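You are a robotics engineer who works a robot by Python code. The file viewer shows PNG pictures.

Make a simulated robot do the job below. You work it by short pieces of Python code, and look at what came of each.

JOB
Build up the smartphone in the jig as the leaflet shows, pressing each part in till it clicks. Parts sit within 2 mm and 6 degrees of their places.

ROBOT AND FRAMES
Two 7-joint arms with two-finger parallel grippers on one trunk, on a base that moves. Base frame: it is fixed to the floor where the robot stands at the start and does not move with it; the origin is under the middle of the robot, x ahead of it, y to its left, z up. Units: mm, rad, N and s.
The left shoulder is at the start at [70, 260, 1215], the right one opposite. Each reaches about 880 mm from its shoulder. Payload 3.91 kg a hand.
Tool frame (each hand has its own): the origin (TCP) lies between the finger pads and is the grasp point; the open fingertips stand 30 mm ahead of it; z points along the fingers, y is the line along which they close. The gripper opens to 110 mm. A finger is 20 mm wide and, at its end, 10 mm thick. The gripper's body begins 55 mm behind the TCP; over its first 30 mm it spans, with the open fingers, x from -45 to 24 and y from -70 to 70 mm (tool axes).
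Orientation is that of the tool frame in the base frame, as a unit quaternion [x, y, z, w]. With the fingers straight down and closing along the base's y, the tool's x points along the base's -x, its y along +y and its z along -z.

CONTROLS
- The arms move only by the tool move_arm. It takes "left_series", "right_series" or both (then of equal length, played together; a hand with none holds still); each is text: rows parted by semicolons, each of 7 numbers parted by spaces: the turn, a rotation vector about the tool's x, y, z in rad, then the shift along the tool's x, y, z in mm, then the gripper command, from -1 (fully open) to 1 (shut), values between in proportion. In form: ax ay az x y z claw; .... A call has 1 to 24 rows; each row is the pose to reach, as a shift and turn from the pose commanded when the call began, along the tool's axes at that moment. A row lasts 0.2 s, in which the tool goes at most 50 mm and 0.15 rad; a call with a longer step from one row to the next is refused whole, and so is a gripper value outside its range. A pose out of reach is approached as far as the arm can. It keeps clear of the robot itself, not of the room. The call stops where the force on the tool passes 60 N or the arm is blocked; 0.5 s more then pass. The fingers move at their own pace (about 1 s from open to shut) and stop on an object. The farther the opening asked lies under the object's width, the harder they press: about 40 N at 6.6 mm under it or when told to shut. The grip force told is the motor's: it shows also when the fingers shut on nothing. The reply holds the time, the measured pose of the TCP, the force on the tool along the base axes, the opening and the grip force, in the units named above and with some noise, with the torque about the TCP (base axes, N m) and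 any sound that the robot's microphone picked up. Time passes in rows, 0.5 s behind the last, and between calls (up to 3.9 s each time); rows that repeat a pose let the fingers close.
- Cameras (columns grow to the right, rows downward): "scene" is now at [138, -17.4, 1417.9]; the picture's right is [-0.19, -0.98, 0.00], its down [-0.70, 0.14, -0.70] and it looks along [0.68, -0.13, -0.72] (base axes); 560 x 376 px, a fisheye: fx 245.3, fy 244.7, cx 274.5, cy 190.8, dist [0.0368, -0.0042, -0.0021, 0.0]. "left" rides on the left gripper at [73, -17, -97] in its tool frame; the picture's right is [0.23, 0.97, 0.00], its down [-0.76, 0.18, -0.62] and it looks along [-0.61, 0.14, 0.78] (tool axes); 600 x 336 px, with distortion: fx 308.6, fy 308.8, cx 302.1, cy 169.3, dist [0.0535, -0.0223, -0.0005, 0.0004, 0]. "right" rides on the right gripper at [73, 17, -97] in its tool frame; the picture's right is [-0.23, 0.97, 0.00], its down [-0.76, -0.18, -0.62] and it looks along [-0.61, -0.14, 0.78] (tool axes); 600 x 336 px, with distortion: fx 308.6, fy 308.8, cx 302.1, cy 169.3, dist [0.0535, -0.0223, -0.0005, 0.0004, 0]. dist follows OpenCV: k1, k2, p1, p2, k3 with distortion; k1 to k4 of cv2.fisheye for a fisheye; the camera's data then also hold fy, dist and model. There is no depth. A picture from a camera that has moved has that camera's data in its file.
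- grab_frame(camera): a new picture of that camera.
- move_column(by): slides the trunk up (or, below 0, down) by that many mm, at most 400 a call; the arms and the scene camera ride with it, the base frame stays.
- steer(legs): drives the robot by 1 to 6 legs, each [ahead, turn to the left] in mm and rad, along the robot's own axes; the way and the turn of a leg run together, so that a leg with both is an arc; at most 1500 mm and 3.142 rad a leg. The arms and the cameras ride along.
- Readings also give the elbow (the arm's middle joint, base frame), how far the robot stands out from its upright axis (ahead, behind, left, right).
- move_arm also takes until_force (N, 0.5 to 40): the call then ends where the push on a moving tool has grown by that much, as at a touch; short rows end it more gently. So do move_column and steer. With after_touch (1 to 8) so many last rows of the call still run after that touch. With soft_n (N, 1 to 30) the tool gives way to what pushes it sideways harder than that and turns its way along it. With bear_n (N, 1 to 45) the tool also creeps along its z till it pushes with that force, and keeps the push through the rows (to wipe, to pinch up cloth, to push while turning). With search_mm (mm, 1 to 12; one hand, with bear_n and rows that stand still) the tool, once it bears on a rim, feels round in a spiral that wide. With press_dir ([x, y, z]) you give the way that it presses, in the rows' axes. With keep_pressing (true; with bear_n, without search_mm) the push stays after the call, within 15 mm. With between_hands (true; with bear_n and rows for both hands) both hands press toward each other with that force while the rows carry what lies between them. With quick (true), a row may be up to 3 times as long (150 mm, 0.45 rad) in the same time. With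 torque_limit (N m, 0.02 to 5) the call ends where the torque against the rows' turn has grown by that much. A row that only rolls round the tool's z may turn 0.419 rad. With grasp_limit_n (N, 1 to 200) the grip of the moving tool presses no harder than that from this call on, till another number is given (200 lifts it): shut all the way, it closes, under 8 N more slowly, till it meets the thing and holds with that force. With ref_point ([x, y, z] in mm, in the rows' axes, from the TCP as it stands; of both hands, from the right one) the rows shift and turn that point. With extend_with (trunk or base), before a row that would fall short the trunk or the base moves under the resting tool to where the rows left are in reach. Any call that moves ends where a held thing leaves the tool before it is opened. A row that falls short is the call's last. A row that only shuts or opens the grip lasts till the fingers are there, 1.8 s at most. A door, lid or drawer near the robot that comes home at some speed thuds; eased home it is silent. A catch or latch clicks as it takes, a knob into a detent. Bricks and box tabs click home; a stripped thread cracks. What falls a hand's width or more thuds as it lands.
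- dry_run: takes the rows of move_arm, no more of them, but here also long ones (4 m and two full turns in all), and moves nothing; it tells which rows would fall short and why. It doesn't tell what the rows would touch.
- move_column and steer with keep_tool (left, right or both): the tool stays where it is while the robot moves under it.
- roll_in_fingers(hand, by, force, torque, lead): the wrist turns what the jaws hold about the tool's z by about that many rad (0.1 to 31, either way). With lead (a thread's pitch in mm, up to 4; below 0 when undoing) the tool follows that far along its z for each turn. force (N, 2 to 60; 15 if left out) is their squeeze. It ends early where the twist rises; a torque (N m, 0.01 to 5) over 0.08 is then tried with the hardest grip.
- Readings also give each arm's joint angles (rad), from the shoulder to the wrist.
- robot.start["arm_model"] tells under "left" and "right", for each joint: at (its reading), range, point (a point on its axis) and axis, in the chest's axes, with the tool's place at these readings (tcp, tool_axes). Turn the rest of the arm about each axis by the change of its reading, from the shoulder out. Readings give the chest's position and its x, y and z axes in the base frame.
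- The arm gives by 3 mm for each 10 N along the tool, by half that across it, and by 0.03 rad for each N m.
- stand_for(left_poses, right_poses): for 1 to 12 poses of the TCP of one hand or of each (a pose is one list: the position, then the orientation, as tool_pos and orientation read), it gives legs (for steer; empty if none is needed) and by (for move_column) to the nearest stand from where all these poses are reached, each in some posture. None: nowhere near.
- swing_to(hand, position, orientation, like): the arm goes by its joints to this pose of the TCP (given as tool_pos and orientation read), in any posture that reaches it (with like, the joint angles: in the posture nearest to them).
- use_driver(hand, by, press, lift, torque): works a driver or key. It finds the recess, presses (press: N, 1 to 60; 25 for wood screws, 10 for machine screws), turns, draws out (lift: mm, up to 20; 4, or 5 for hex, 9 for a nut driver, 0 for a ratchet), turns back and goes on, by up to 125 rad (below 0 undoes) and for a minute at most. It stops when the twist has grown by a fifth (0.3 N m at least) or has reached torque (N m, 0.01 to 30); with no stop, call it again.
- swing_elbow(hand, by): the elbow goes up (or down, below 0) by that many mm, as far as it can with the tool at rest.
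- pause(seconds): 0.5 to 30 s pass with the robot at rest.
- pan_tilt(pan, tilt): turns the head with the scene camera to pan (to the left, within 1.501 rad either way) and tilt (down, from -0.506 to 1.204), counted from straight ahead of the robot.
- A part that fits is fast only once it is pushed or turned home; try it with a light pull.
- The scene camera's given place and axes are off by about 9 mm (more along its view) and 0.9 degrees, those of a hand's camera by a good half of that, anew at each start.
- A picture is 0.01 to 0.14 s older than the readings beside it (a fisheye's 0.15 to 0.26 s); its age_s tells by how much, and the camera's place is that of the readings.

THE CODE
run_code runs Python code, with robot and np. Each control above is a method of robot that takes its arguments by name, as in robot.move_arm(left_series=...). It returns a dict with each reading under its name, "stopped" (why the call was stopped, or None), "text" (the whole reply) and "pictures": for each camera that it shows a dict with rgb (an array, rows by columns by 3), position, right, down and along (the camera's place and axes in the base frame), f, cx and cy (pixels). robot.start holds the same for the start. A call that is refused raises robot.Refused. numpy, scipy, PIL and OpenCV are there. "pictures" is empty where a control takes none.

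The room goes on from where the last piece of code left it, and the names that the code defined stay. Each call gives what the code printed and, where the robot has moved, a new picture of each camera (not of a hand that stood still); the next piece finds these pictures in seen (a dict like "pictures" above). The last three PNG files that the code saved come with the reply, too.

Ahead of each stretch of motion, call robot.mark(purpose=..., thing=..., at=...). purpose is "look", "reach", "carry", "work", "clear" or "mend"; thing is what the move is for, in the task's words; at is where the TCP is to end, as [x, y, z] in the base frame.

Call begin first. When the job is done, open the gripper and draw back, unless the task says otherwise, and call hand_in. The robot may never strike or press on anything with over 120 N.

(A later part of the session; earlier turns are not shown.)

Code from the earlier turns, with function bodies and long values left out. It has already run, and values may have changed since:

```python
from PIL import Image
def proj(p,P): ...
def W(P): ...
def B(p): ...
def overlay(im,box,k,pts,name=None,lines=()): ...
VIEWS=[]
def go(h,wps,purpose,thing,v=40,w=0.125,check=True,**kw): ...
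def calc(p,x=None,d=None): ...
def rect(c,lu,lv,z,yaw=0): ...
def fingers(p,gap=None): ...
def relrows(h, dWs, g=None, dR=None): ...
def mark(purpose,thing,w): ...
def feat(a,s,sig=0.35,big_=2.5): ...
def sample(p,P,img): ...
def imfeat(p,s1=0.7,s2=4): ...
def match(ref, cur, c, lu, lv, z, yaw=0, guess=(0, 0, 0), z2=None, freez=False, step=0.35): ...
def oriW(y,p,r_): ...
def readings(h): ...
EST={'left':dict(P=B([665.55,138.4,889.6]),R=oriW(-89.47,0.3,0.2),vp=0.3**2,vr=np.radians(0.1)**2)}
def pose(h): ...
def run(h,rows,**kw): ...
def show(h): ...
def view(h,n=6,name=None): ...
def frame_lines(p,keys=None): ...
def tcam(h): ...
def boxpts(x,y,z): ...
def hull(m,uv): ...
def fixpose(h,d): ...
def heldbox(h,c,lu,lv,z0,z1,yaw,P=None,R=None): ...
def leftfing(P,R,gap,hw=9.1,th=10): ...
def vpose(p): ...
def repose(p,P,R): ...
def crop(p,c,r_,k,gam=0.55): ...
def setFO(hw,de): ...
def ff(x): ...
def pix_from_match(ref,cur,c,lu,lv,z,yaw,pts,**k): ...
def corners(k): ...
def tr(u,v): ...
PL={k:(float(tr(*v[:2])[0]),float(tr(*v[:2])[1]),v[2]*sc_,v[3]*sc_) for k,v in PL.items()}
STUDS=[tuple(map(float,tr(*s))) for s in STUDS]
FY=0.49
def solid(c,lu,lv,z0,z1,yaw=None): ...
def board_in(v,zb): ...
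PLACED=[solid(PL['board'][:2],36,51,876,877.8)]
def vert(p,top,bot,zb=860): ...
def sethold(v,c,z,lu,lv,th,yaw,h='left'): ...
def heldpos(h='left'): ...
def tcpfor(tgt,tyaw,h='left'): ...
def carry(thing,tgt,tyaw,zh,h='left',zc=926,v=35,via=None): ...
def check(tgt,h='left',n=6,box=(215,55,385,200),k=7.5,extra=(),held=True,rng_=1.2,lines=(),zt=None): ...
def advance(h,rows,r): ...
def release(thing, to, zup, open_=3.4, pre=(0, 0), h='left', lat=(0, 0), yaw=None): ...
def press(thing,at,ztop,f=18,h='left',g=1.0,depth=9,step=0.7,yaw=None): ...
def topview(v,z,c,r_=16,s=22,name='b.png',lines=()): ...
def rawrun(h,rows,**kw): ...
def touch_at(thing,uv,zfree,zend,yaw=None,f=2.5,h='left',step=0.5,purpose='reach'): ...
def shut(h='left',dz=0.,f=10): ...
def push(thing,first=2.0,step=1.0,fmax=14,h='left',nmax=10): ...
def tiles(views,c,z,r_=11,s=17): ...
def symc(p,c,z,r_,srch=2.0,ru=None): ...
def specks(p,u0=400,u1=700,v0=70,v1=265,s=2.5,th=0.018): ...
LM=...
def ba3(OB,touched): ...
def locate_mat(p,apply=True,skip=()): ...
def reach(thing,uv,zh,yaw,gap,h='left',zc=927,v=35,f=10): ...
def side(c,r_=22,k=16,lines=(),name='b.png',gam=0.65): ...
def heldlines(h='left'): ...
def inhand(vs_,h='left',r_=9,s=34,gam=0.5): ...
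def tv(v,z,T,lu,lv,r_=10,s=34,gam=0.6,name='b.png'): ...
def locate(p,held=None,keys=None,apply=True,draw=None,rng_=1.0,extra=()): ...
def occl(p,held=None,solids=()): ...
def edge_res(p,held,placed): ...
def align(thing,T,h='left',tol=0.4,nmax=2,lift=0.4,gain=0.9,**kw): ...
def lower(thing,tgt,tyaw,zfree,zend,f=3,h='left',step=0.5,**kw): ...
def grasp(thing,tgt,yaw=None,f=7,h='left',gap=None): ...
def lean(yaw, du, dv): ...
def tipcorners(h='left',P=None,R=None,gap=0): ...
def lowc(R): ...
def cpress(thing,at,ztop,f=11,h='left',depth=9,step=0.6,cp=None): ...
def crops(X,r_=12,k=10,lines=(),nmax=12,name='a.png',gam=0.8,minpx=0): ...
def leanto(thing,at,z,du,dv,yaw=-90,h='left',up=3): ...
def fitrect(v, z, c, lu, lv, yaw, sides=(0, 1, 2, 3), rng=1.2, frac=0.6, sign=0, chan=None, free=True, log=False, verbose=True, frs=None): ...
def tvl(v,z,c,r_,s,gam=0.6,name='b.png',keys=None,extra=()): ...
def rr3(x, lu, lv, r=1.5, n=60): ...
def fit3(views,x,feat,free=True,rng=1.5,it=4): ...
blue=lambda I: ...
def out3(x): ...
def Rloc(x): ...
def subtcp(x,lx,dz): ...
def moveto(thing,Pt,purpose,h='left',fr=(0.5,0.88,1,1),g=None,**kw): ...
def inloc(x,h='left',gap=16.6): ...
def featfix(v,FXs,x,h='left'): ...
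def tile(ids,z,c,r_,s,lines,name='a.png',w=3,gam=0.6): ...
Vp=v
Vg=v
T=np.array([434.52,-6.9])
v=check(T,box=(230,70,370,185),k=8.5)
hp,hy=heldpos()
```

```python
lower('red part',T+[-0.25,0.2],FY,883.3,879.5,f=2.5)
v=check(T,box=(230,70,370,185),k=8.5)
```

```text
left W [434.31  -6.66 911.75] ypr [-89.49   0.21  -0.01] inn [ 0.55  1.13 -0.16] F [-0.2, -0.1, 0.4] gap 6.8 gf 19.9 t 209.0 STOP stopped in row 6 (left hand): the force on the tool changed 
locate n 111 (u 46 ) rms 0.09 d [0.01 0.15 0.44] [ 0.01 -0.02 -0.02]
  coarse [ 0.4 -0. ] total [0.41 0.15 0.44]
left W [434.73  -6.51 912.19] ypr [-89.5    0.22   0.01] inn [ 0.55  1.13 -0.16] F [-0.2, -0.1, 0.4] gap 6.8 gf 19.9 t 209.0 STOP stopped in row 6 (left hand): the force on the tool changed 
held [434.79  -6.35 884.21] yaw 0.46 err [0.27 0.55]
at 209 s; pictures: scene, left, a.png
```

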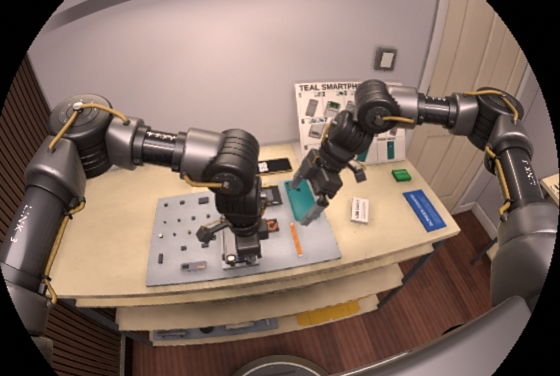

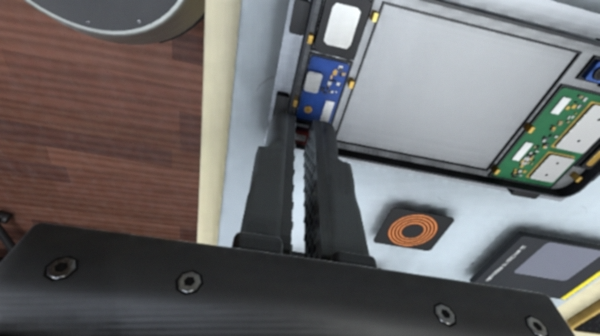

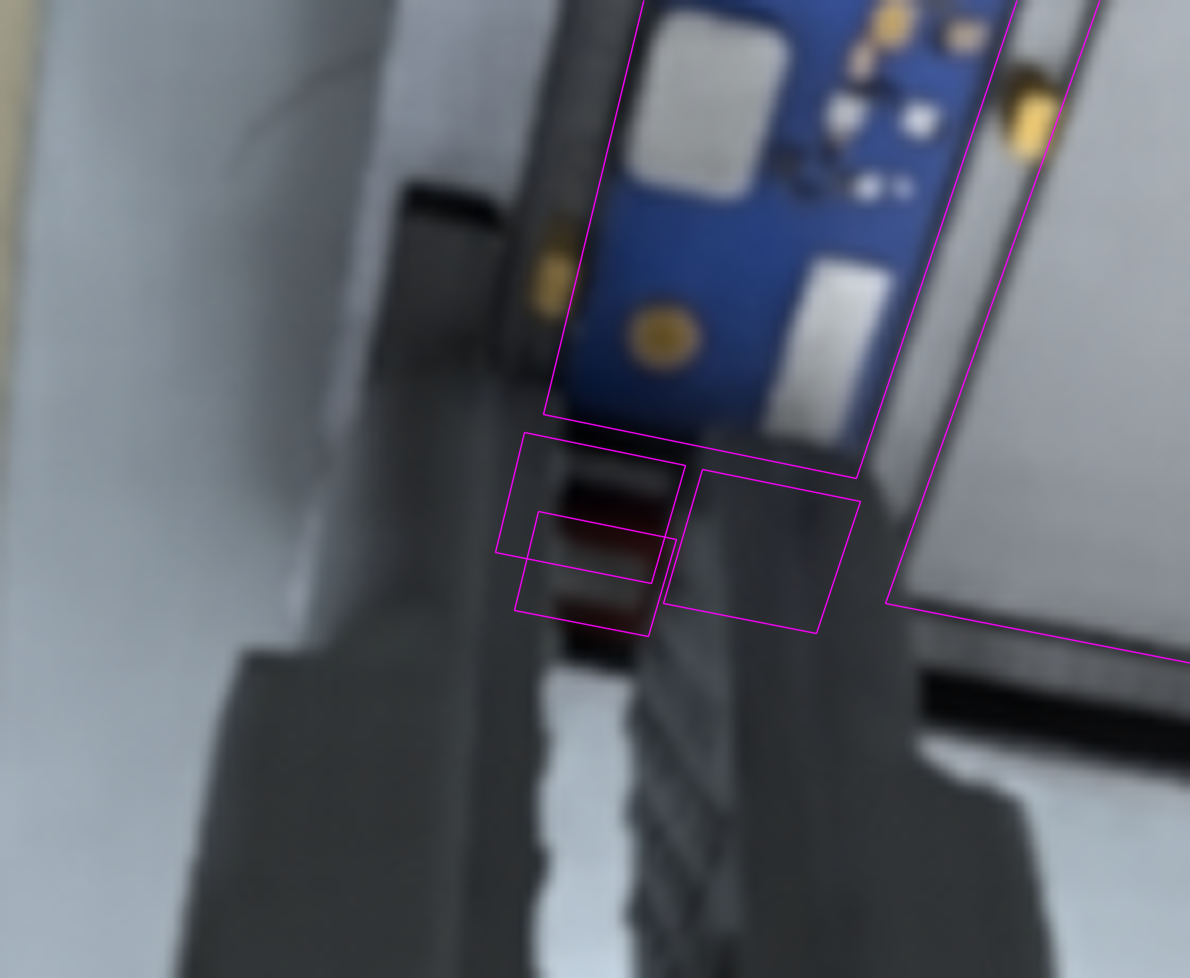

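```python
def nudge(thing,d,h='left',**kw):
    mark('carry',thing,W(pose(h)[0])+[d[0],d[1],0]); z=d[2] if len(d)>2 else 0
    run(h,relrows(h,[[d[0]/2,d[1]/2,z],[d[0],d[1],z]])); return check(T,h=h,n=4,**kw)
v=nudge('red part',(-0.12,-0.45,0.1),box=(230,70,370,185),k=8.5)
```

```text
locate n 101 (u 37 ) rms 0.09 d [0.2  0.13 0.03] [ 0.   -0.02  0.  ]
  coarse [-0.1  0.1] total [0.1  0.23 0.03]
left W [434.74  -6.53 912.2 ] ypr [-89.51   0.21   0.02] inn [ 0.23  1.2  -0.71] F [-0.3, 0.5, 1.7] gap 6.8 gf 20.3 t 209.5 
held [434.81  -6.37 884.22] yaw 0.45 err [0.29 0.53]
at 210 s; pictures: scene, a.png
```

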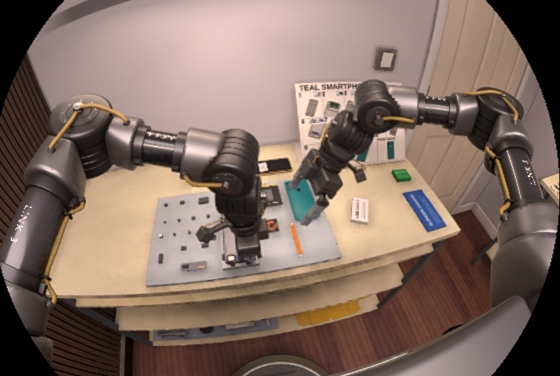

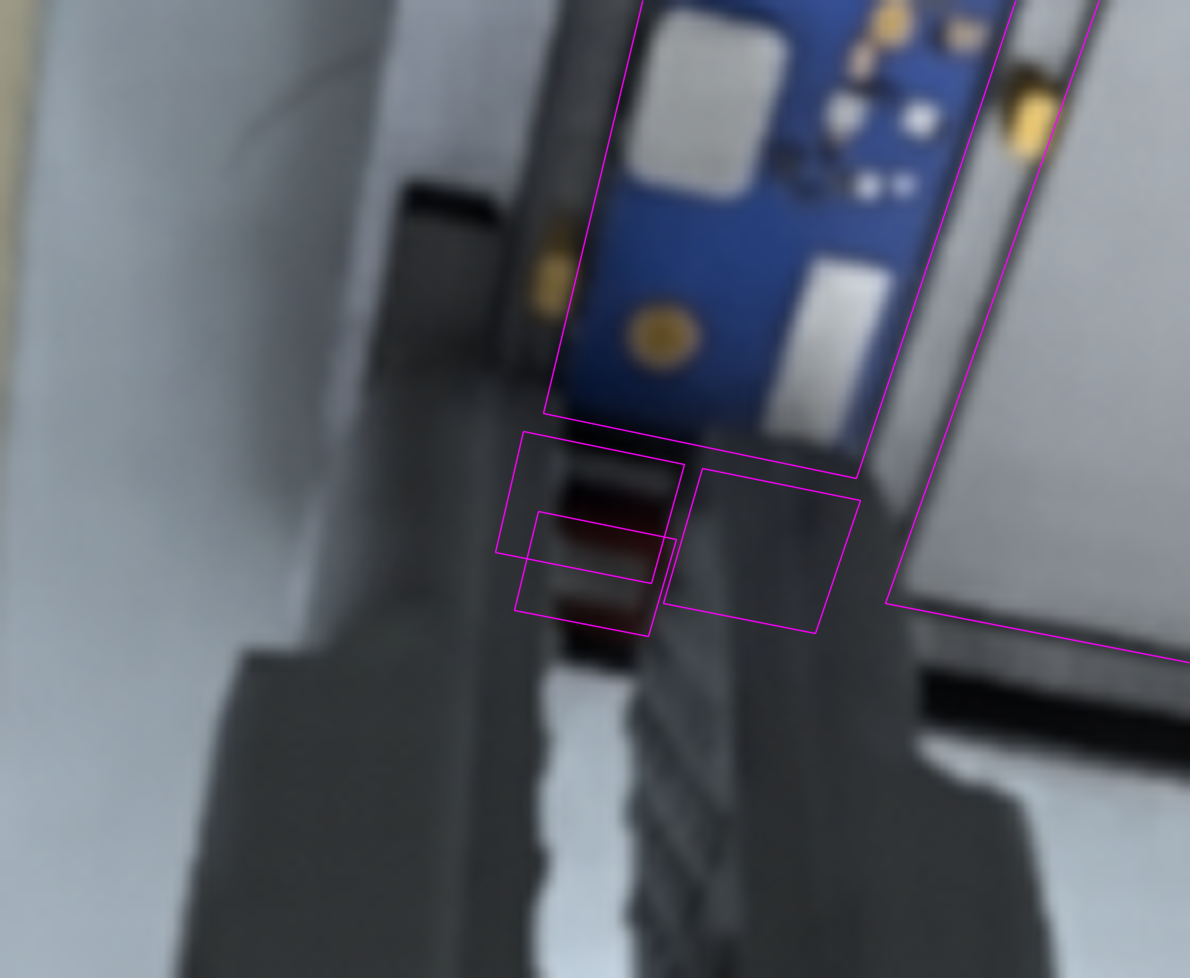

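```python
v=nudge('red part',(-0.05,-0.25,0.45),box=(230,70,370,185),k=8.5)
```

```text
locate n 115 (u 49 ) rms 0.09 d [0.09 0.07 0.3 ] [-0.   -0.02  0.01]
  coarse [-0.7 -0.8] total [-0.61 -0.73  0.3 ]
left W [434.    -7.65 912.93] ypr [-89.51   0.2    0.02] inn [-0.48 -0.85 -0.12] F [1.3, -1.2, 0.6] gap 6.8 gf 20.5 t 210.2 
held [434.07  -7.5  884.96] yaw 0.45 err [-0.45 -0.6 ]
at 210 s; pictures: scene, a.png
```

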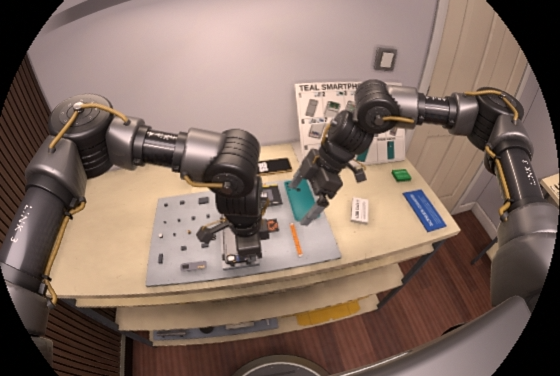

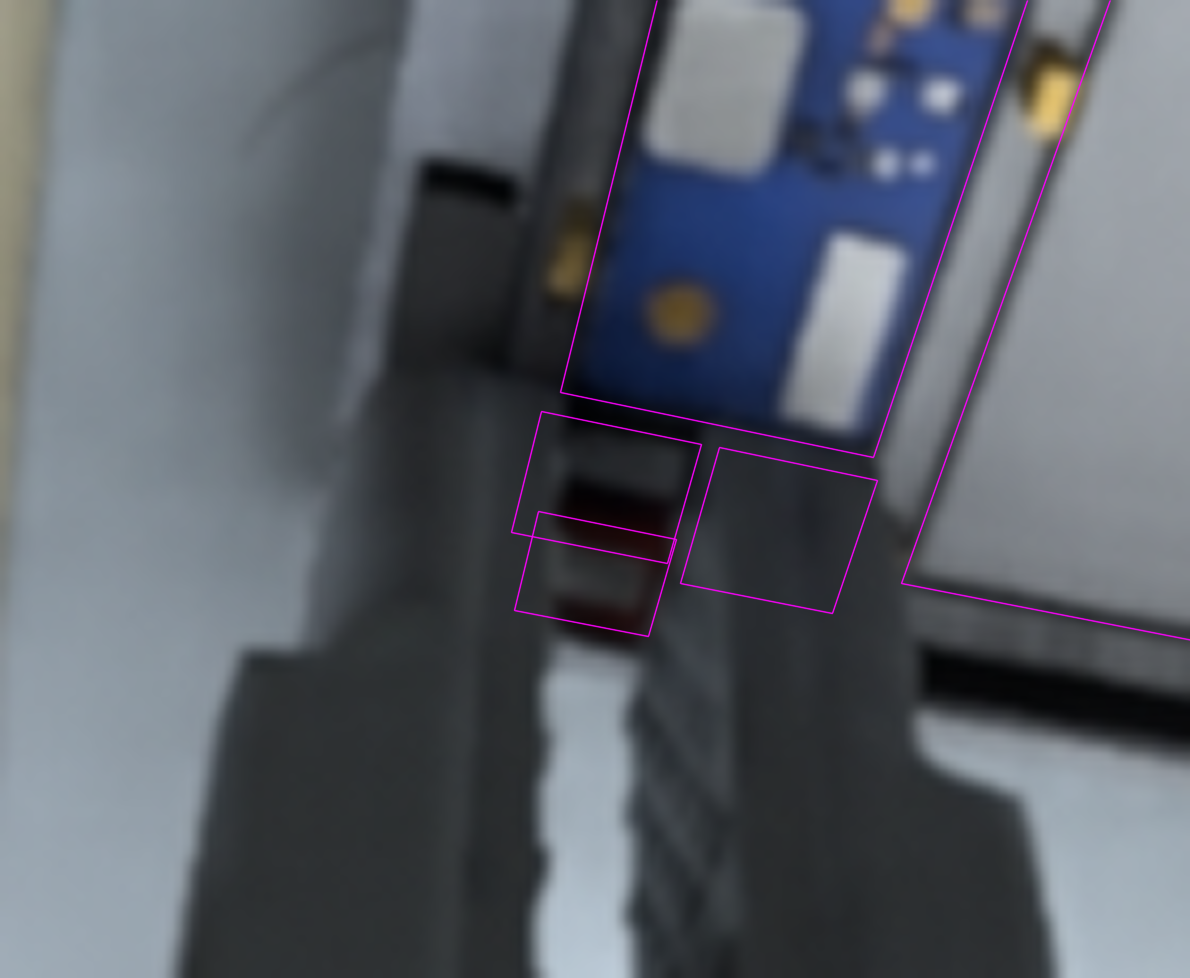

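```python
v=nudge('red part',(0.0,0.25,-0.45),box=(230,70,370,185),k=8.5)
```

```text
locate n 111 (u 45 ) rms 0.09 d [-0.09  0.03  0.51] [ 0.   -0.02  0.01]
  coarse [ 0.1 -0.1] total [ 0.01 -0.07  0.51]
left W [434.06  -7.49 913.  ] ypr [-89.51   0.19   0.03] inn [ 0.33 -0.08  0.06] F [-0.3, -0.2, -0.1] gap 6.8 gf 19.9 t 210.7 
held [434.13  -7.33 885.02] yaw 0.45 err [-0.39 -0.43]
at 211 s; pictures: scene, a.png
```

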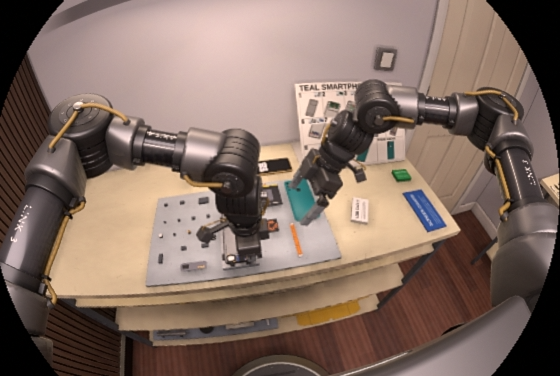

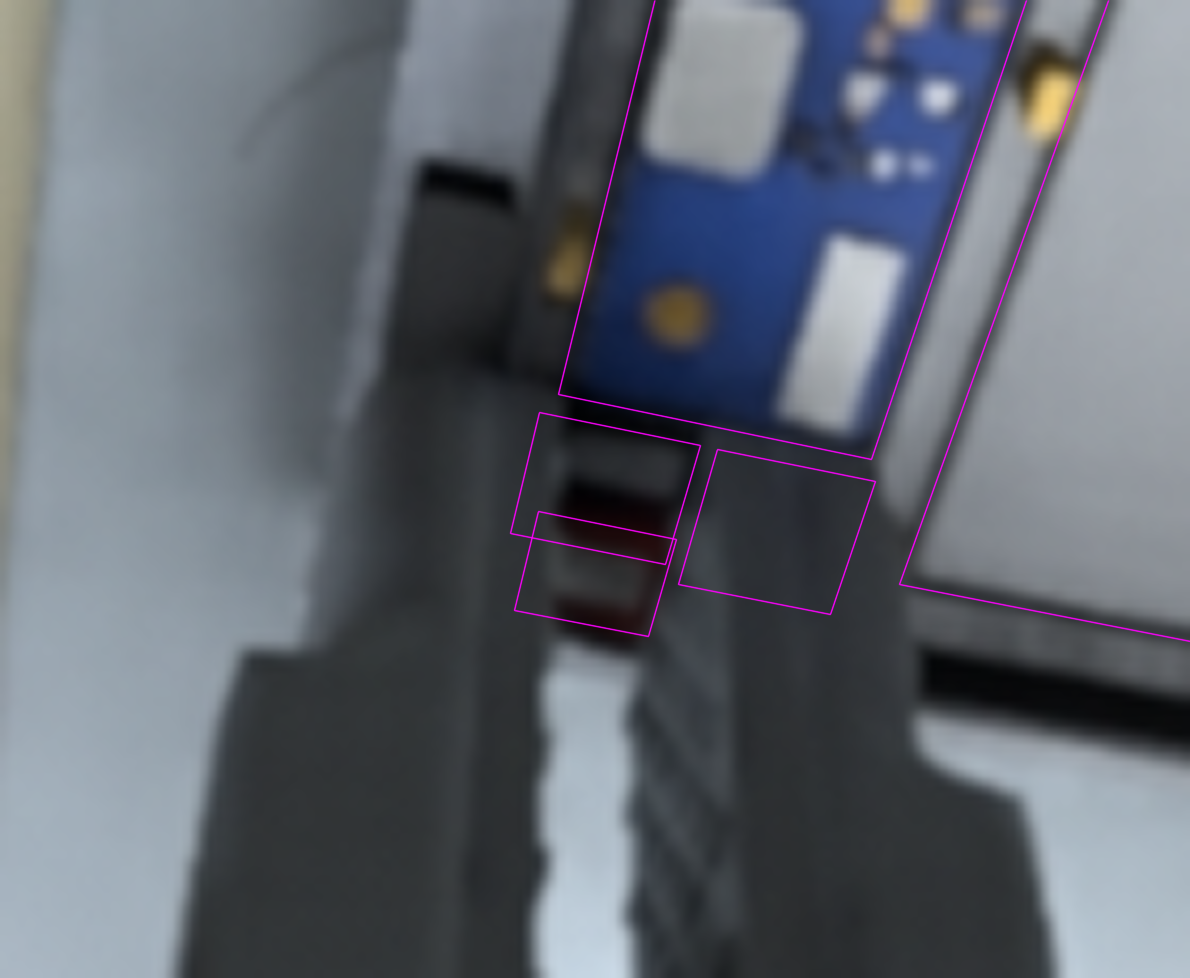

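```python
release('red part',(435.5,-4),890,open_=4.6)
v=check(T,held=False,box=(230,70,370,185),k=8.5,extra=[solid(T,8,7,876,880.6)])
x=fitrect(v,880.5,T,5.7,3.3,0,sign=1,chan=(0,.5,.5),frac=0.5,rng=1.2)
_=tv(v,880.5,T,7.8,6.6,gam=0.5)
```

```text
left W [435.4   -3.81 919.61] ypr [-89.52   0.19   0.01] inn [-0.5   0.99 -2.01] F [-0.5, 0.1, 0.5] gap 10.8 gf 0.1 t 212.3 
locate n 104 (u 36 ) rms 0.09 d [ 0.36 -0.04 -0.25] [ 0.02 -0.03  0.02]
  coarse [-0.1 -0.3] total [ 0.26 -0.34 -0.25]
left W [435.66  -4.14 919.36] ypr [-89.5    0.21   0.04] inn [-0.5   0.99 -2.01] F [-0.5, 0.1, 0.5] gap 10.8 gf 0.1 t 212.3 
rect c [434.44  -7.61] yaw -0.30 size [5.73 3.55] n [4 4 4 4] rms 0.07
at 212 s; pictures: scene, left, a.png, b.png
```

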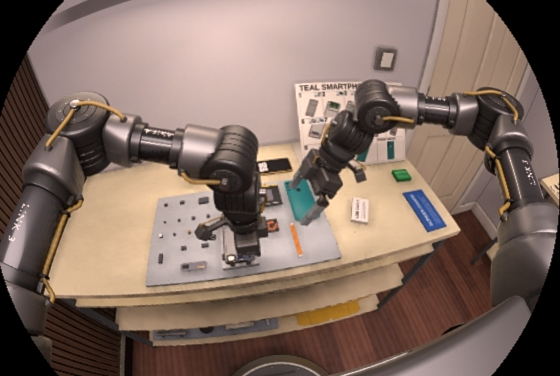

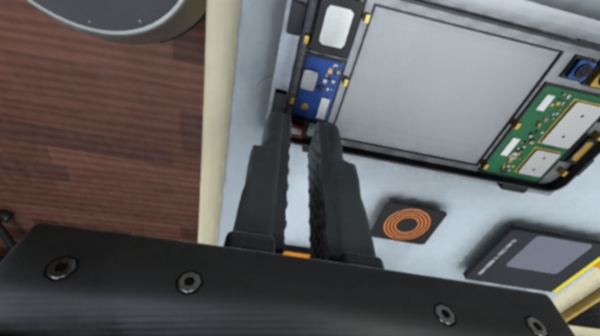

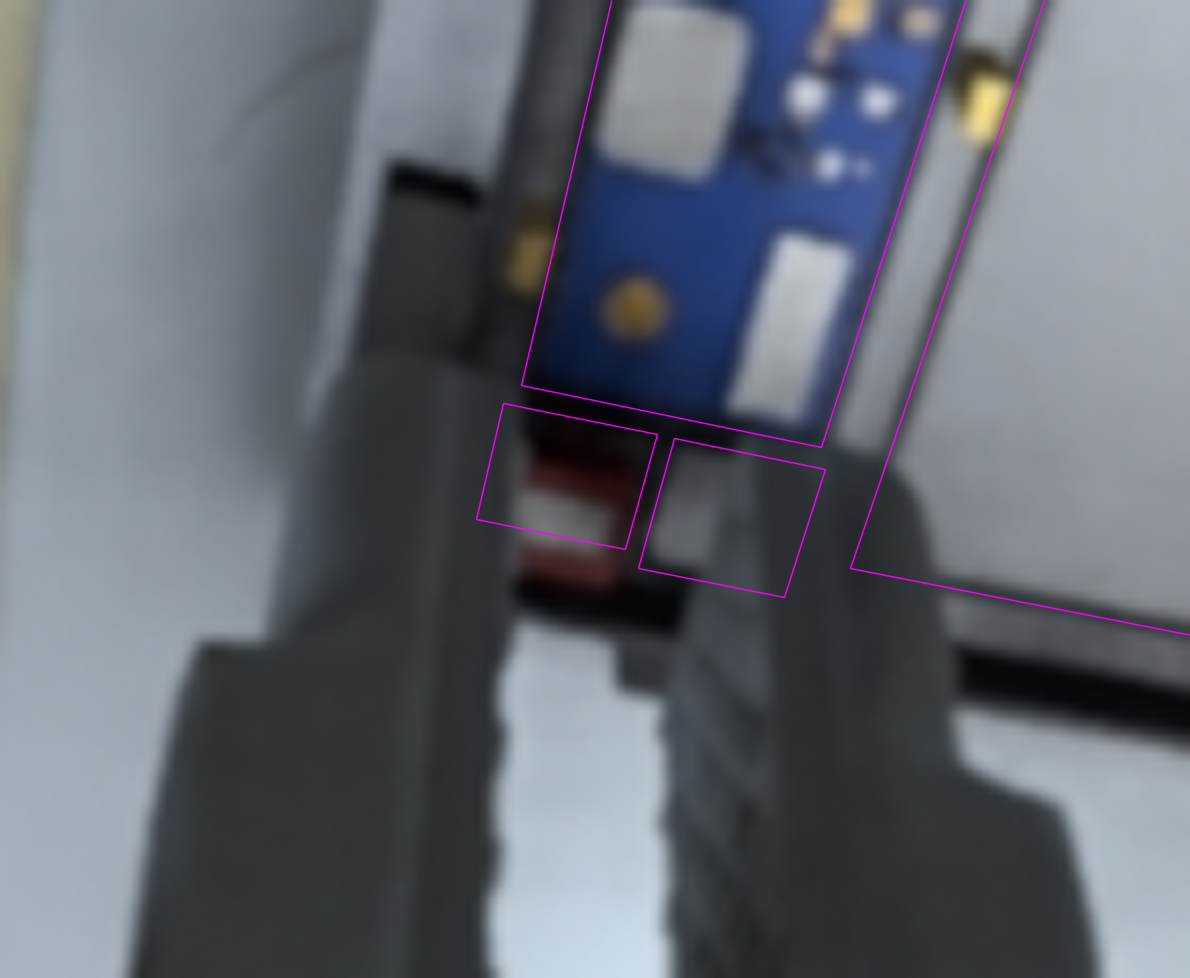

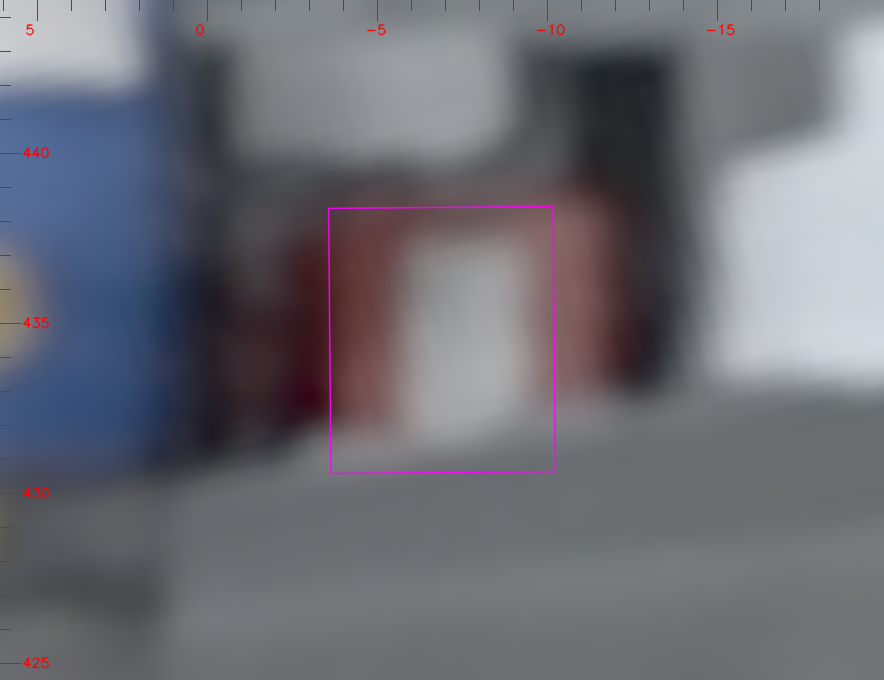

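```python
vl=v
Lr=[rect(T,7.8,6.6,880.5,FY),rect(T,7.8,6.6,876.2,FY)]
vs=side([434.5,-7,880],r_=14,k=26,lines=[Lr[0]]+[rect(s,2.4,2.4,880.5) for s in STUDS[6:]]+[rect((444.9,6.2),4.5,11.5,877.6,FY)],gam=0.55)
vl=view('left',16); locate(vl,extra=[solid(T,8,7,876,880.6)])
c=calc(vl); overlay(np.clip((vl['f32']/255)**0.45*255,0,255).astype(np.uint8),(275,105,325,155),20,[],'a.png',lines=[proj(c,L) for L in Lr])
```

```text
locate n 104 (u 36 ) rms 0.09 d [ 0.29 -0.02 -0.05] [ 0.01 -0.02  0.01]
  coarse [-0.3 -0. ] total [-0.01 -0.02 -0.05]
at 212 s; pictures: b.png, a.png
```

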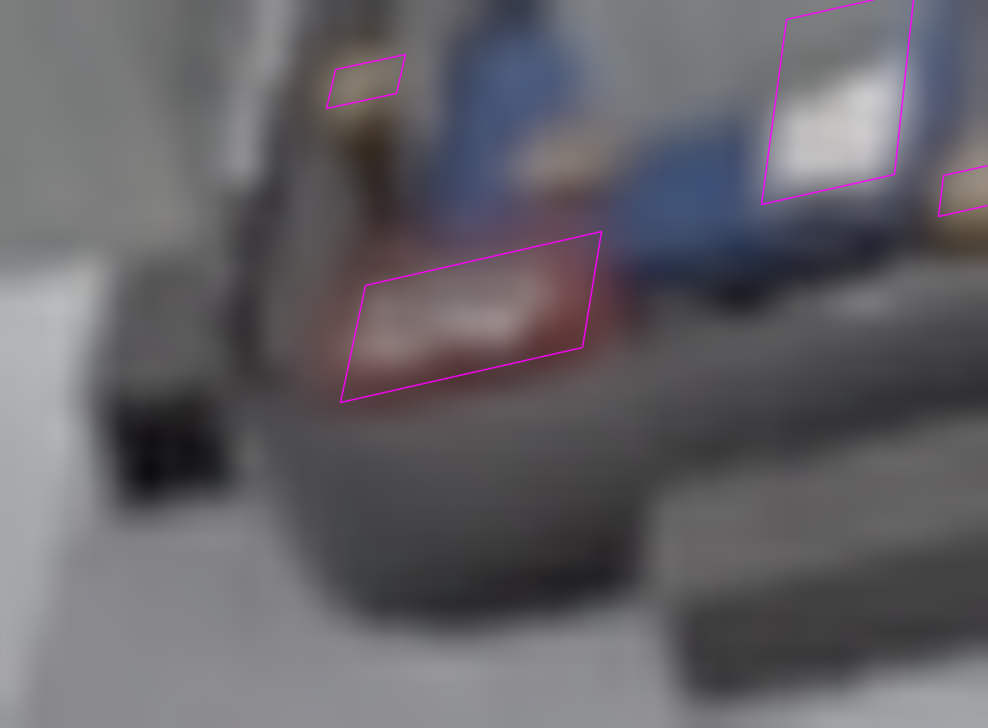

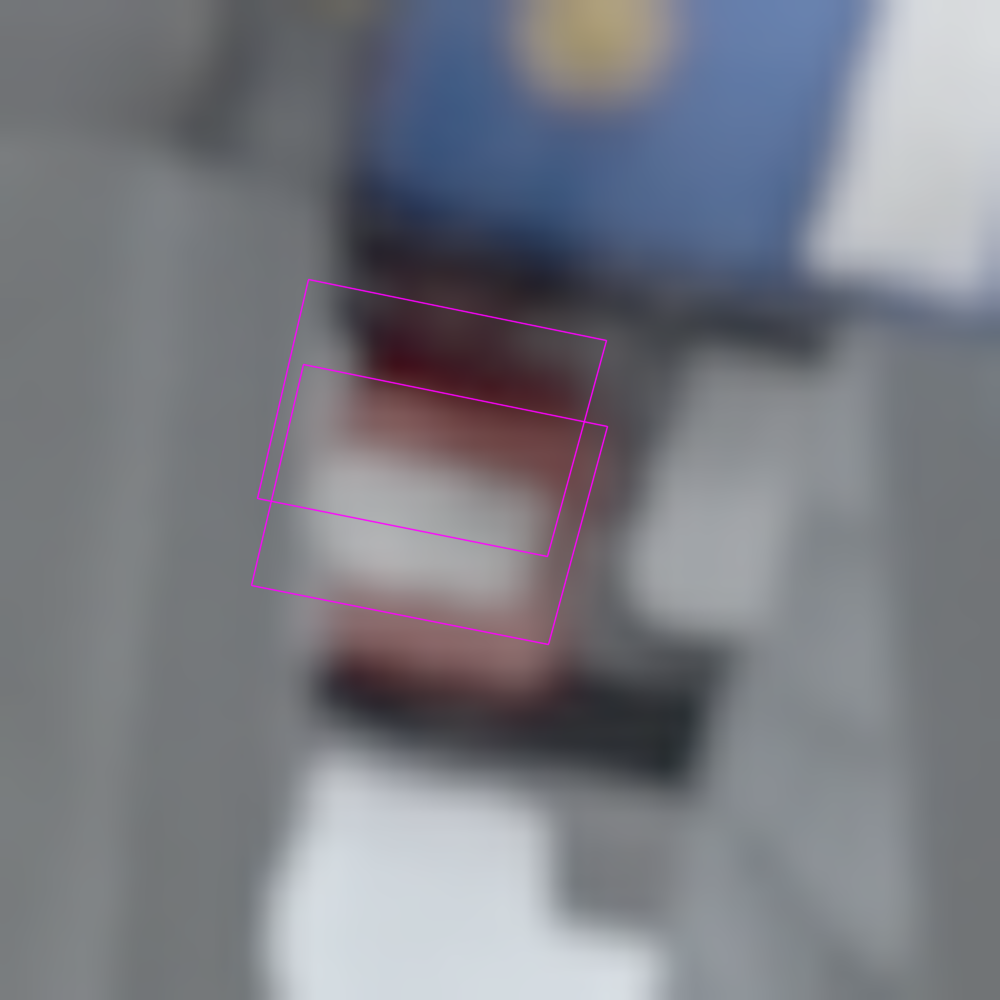

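```python
PLACED.append(solid(T,8,8,876,881.3))
def leanto(thing,at,z,du,dv,yaw=-90,h='left',up=3,purpose='work'):
    Rl=lean(yaw,du,dv); cp=lowc(Rl); Pt=B([at[0],at[1],z])-Rl@cp
    return go(h,[(Pt+[0,0,up],Rl,1.0),(Pt,None,None)],purpose,thing,v=12,w=0.08)
leanto('red part',(432.3,-11.0),885,-7,-11,purpose='mend')
v=view('left',6); locate(v); P,R=pose('left'); print(W(P+R@lowc(R)))
c=calc(v); overlay(np.clip((v['f32']/255)**0.6*255,0,255).astype(np.uint8),(215,55,385,200),7,[],'a.png',lines=frame_lines(v)+[proj(c,tipcorners())])
vs=side([434.5,-7,881],r_=14,k=26,lines=[Lr[0],tipcorners()],gam=0.55)
```

```text
left W [439.42  -7.2  917.42] ypr [-89.35  10.96   6.97] inn [0.44 0.35 0.24] F [0.1, -0.7, 1.0] gap 0.0 gf 20.3 t 213.9 
locate n 97 (u 34 ) rms 0.06 d [-0.12  0.02  0.3 ] [ 0.06 -0.05 -0.08]
  coarse [0.2 0.2] total [0.08 0.22 0.3 ]
[432.49 -10.64 885.35]
at 214 s; pictures: scene, left, a.png, b.png
```

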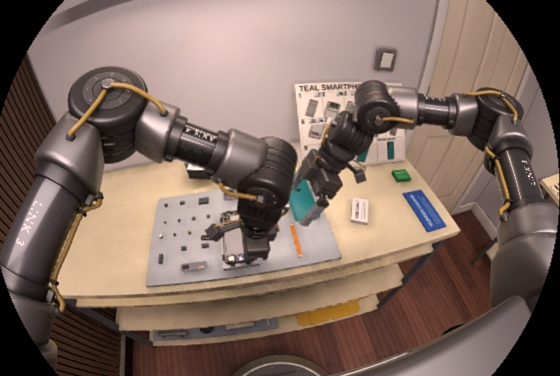

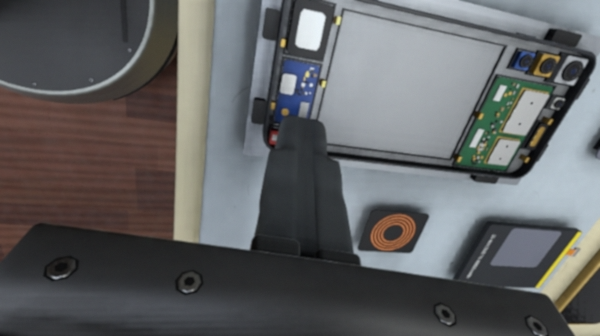

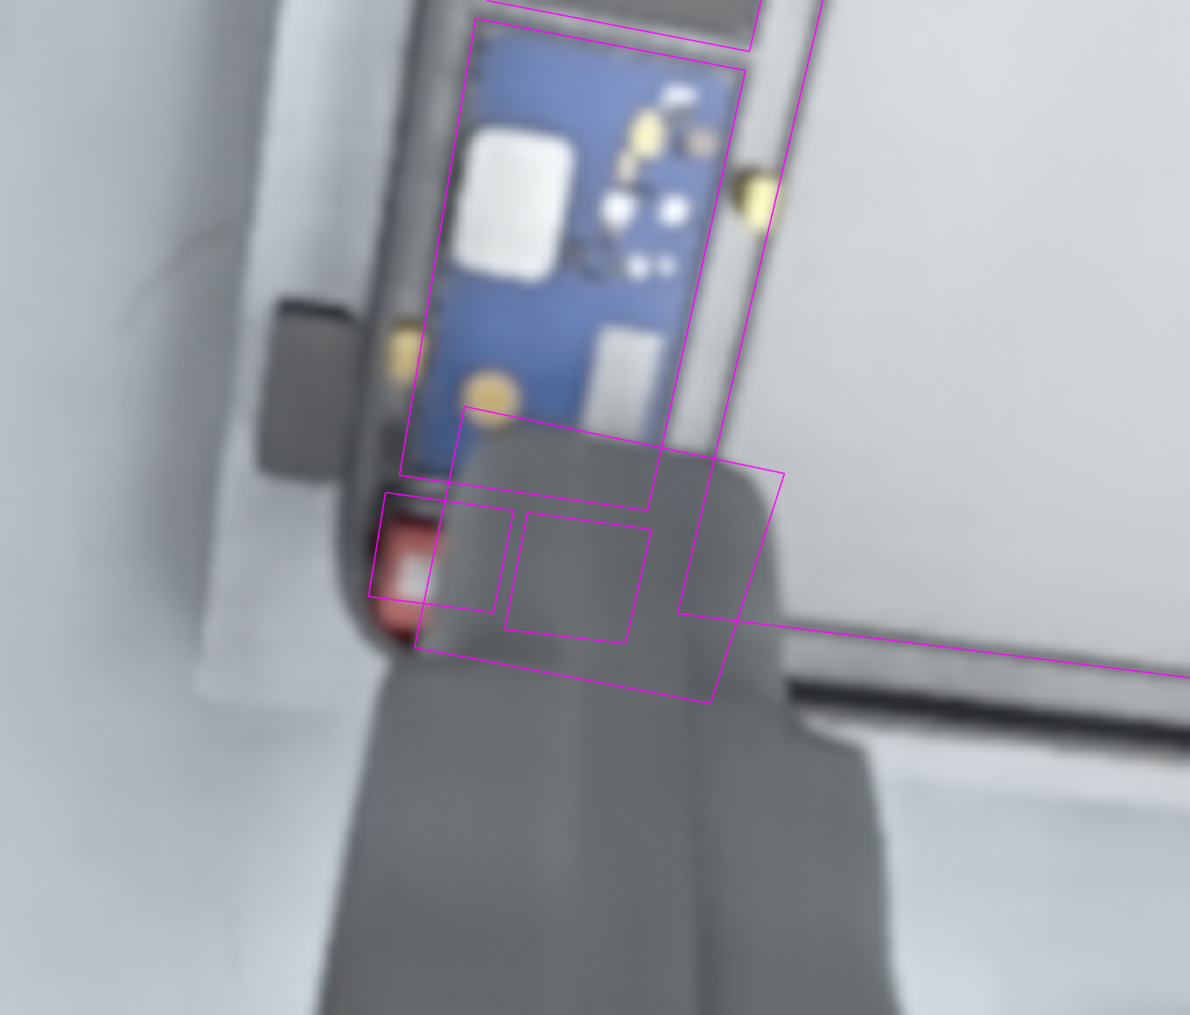

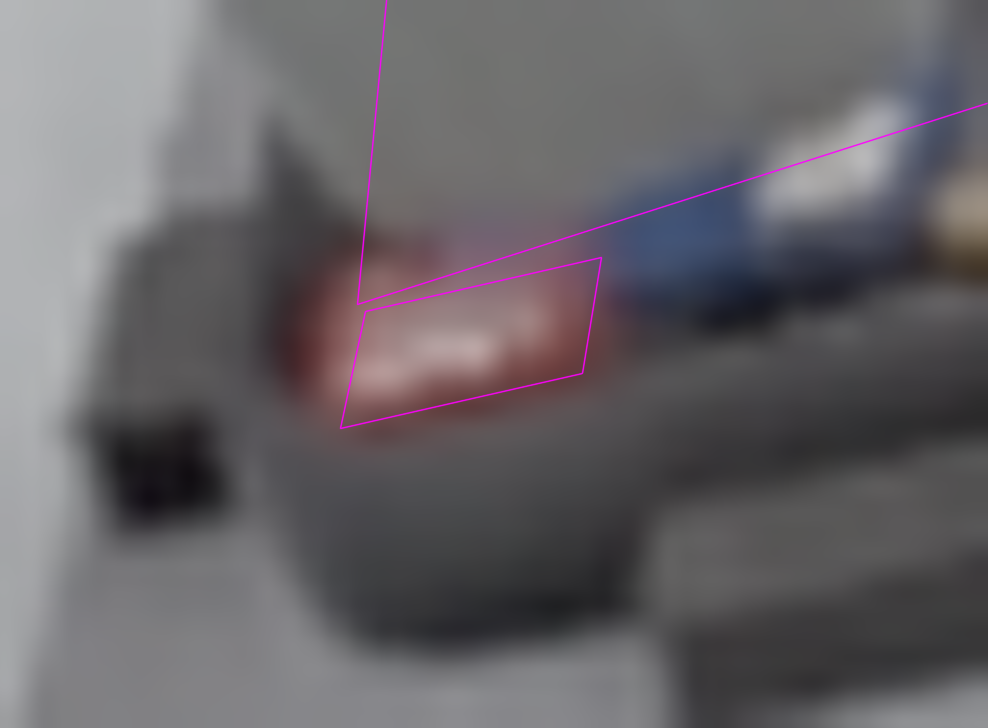

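```python
vn=VIEWS[-2]; print(vn['hand'],calc(vn)['position'],calc(vl)['position'])
ims=[]
for p in (Vp,vl,vn):
    q=dict(p); q['rgb']=np.clip((p['f32']/255)**0.55*255,0,255).astype(np.uint8)
    cc=(547.2,204.05) if p is Vp else T; z=871.2 if p is Vp else 880.5
    ims.append(topview(q,z,cc,r_=7,s=30,name=None,lines=[rect(cc,7.8,6.6,z,FY)]))
    cam=calc(p); vv=np.arange(-7,7.01,.25); uu=cc[0]+(-2.3 if p is vn else 0)
    S=sample(cam,np.c_[np.full(len(vv),uu),cc[1]+vv,np.full(len(vv),z)],p['f32'].astype(np.float32))
    print(np.round(S[:,0]).astype(int)); print(np.round(S[:,1]).astype(int))
hh=min(i.shape[0] for i in ims); Image.fromarray(np.hstack([i[:hh] for i in ims])).save('a.png')
```

```text
left [ 410.49   51.32 1024.24] [ 418.07   73.17 1015.72]
[163 162 162 161 162 162 163 164 165 165 165 163 157 150 139 127 117 112 108 124 142 162 185 206 213 220 221 219 219 219 219 212 206 190 169 148 129 111 107
 103  97  91  82  73  64  59  56  54  52  51  49  45  38  31  24  18  14]
[174 174 173 173 173 173 173 174 174 172 168 163 151 138 122 104  90  84  79  99 123 148 176 202 212 221 223 222 221 220 219 211 202 181 154 128 103  78  71
  64  57  51  43  36  29  27  25  26  27  28  30  30  27  23  20  16  14]
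[ 26  17  11   7   8   9  12  17  23  33  43  51  58  64  67  68  73  79  86  95 103 107 108 108 105 102 100  98  96  94  92  84  75  66  58  51  49  46  41
  36  30  24  18  15  12  11  11  11  12  12  12  12  10   9   7   6   5]
[ 27  18  12   6   5   5   5   7   9  14  20  25  30  35  39  42  50  61  73  85  98 104 108 109 107 104 102 100  97  93  88  76  63  51  38  28  23  19  15
  12   8   5   3   2   2   2   3   4   5   5   6   6   5   5   4   4   4]
[ 49  46  42  37  33  29  25  29  35  50  68  87 104 119 126 132 132 133 138 144 150 156 159 158 156 150 145 143 141 140 139 136 131 125 119 114 111 108  99
  91  75  59  46  34  33  39  44  50  52  46  43  44  48  56  64  56  48]
[ 50  46  41  35  28  21  13  11  10  16  26  35  45  53  57  60  66  72  86 101 117 132 143 145 147 143 139 135 132 127 121 110  97  82  68  56  49  43  39
  34  27  19  15  12  18  30  40  48  52  47  45  46  50  59  67  60  52]
at 214 s; pictures: a.png
```

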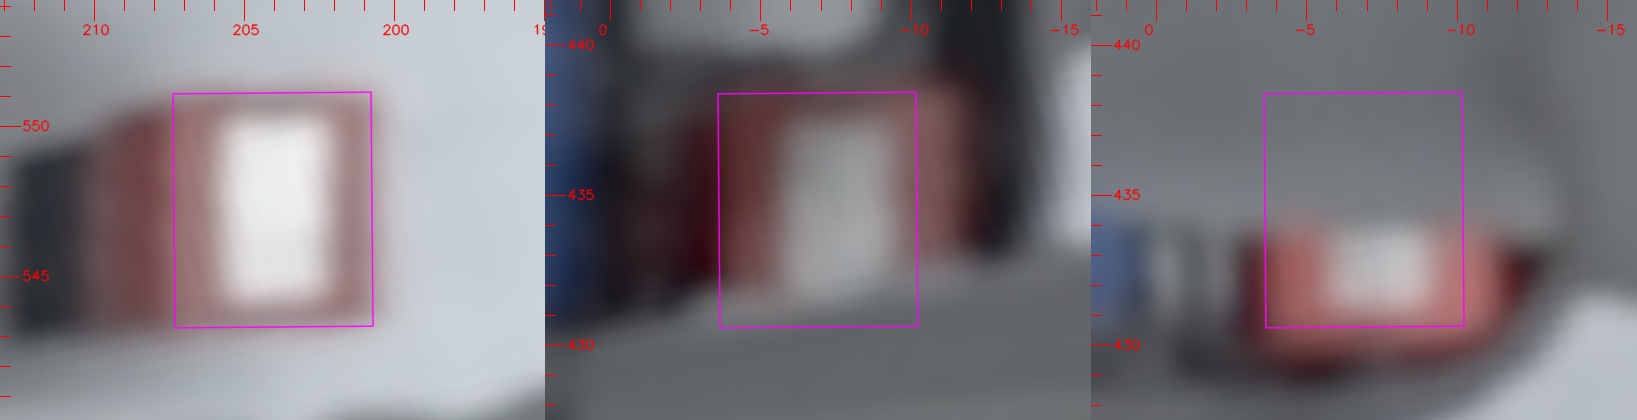

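```python
P,R=pose('left'); cp=lowc(R); q=W(P+R@cp); d=np.array([431.6,-11.8])-q[:2]
zs=[883.6,882.6]+list(np.arange(882.1,877.5,-0.45))
mark('mend','red part',W(P)+[*d,-5])
r=run('left',relrows('left',[[*d,z-q[2]] for z in zs]),until_force=2.5); EST['left']['R']=R
v=view('left',8); locate(v); show('left'); P,R=pose('left'); print(W(P+R@cp))
def redview(v):
    q=dict(v); q['rgb']=np.clip((v['f32']/255)**0.55*255,0,255).astype(np.uint8); topview(q,880.5,T,r_=8,s=36,name='a.png',lines=[rect(T,7.8,6.6,880.5,FY)])
    return side([434.5,-7,881],r_=14,k=26,lines=[Lr[0]],gam=0.55)
vs=redview(v)
```

```text
locate n 99 (u 39 ) rms 0.05 d [-0.29  0.    0.75] [ 0.02  0.01 -0.04]
  coarse [-0.1 -0.6] total [-0.39 -0.6   0.75]
left W [438.22  -8.69 911.68] ypr [-89.47  11.03   7.02] inn [-0.03  0.3  -0.1 ] F [0.4, 0.4, 0.1] gap 0.0 gf 20.4 t 217.2 STOP stopped in row 13 (left hand): the force on the tool changed
[431.2  -12.32 879.31]
at 217 s; pictures: scene, left, a.png, b.png
```

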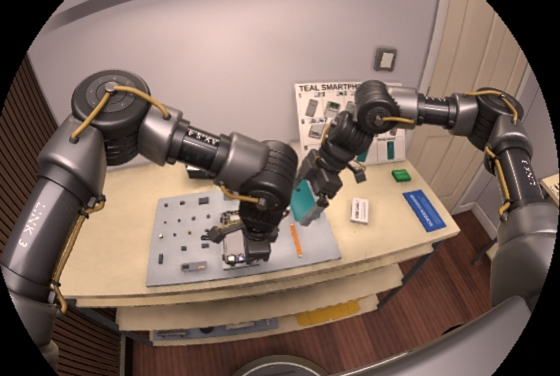

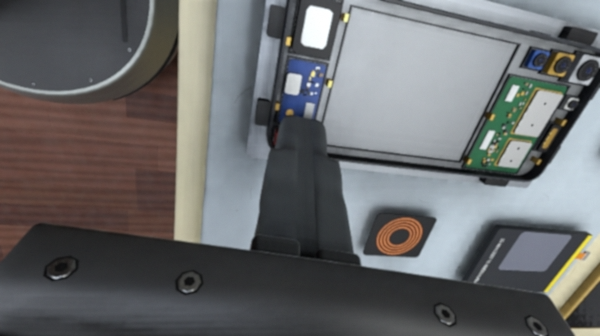

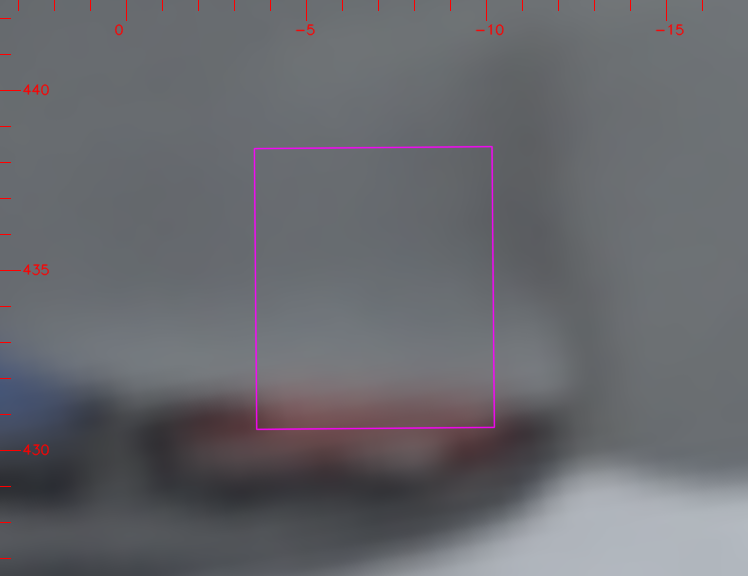

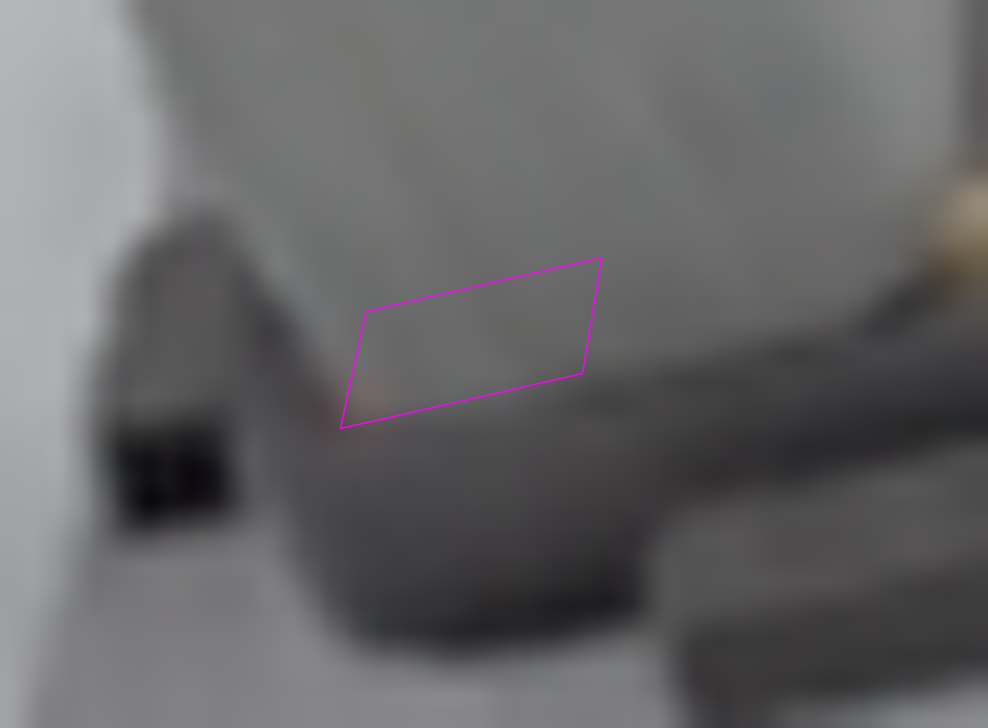

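```python
P,R=pose('left'); q=W(P+R@cp); d=np.array([431.7,-9.9])-q[:2]
k=[[0,0,0.9],[*d,1.2]]+[[*d,z-q[2]] for z in np.arange(879.9,870,-0.6)]
mark('work','red part',W(P)+[*d,-0.7])
r=run('left',relrows('left',k[:24]),until_force=11); EST['left']['R']=R; print(r.get('heard'))
v=view('left',8); locate(v); show('left'); P,R=pose('left'); print(W(P+R@cp))
vs=redview(v)
```

```text
None
locate n 103 (u 44 ) rms 0.06 d [-0.91 -0.12  1.62] [0.   0.01 0.19]
  coarse [ 1.1 -0.3] total [ 0.19 -0.42  1.62]
left W [438.94  -6.58 912.3 ] ypr [-89.28  11.04   7.01] inn [0.13 0.56 0.63] F [0.0, -0.9, 2.2] gap 0.0 gf 20.9 t 219.8 STOP stopped in row 11 (left hand): the force on the tool changed
[431.92 -10.24 879.93]
at 220 s; pictures: scene, a.png, b.png
```

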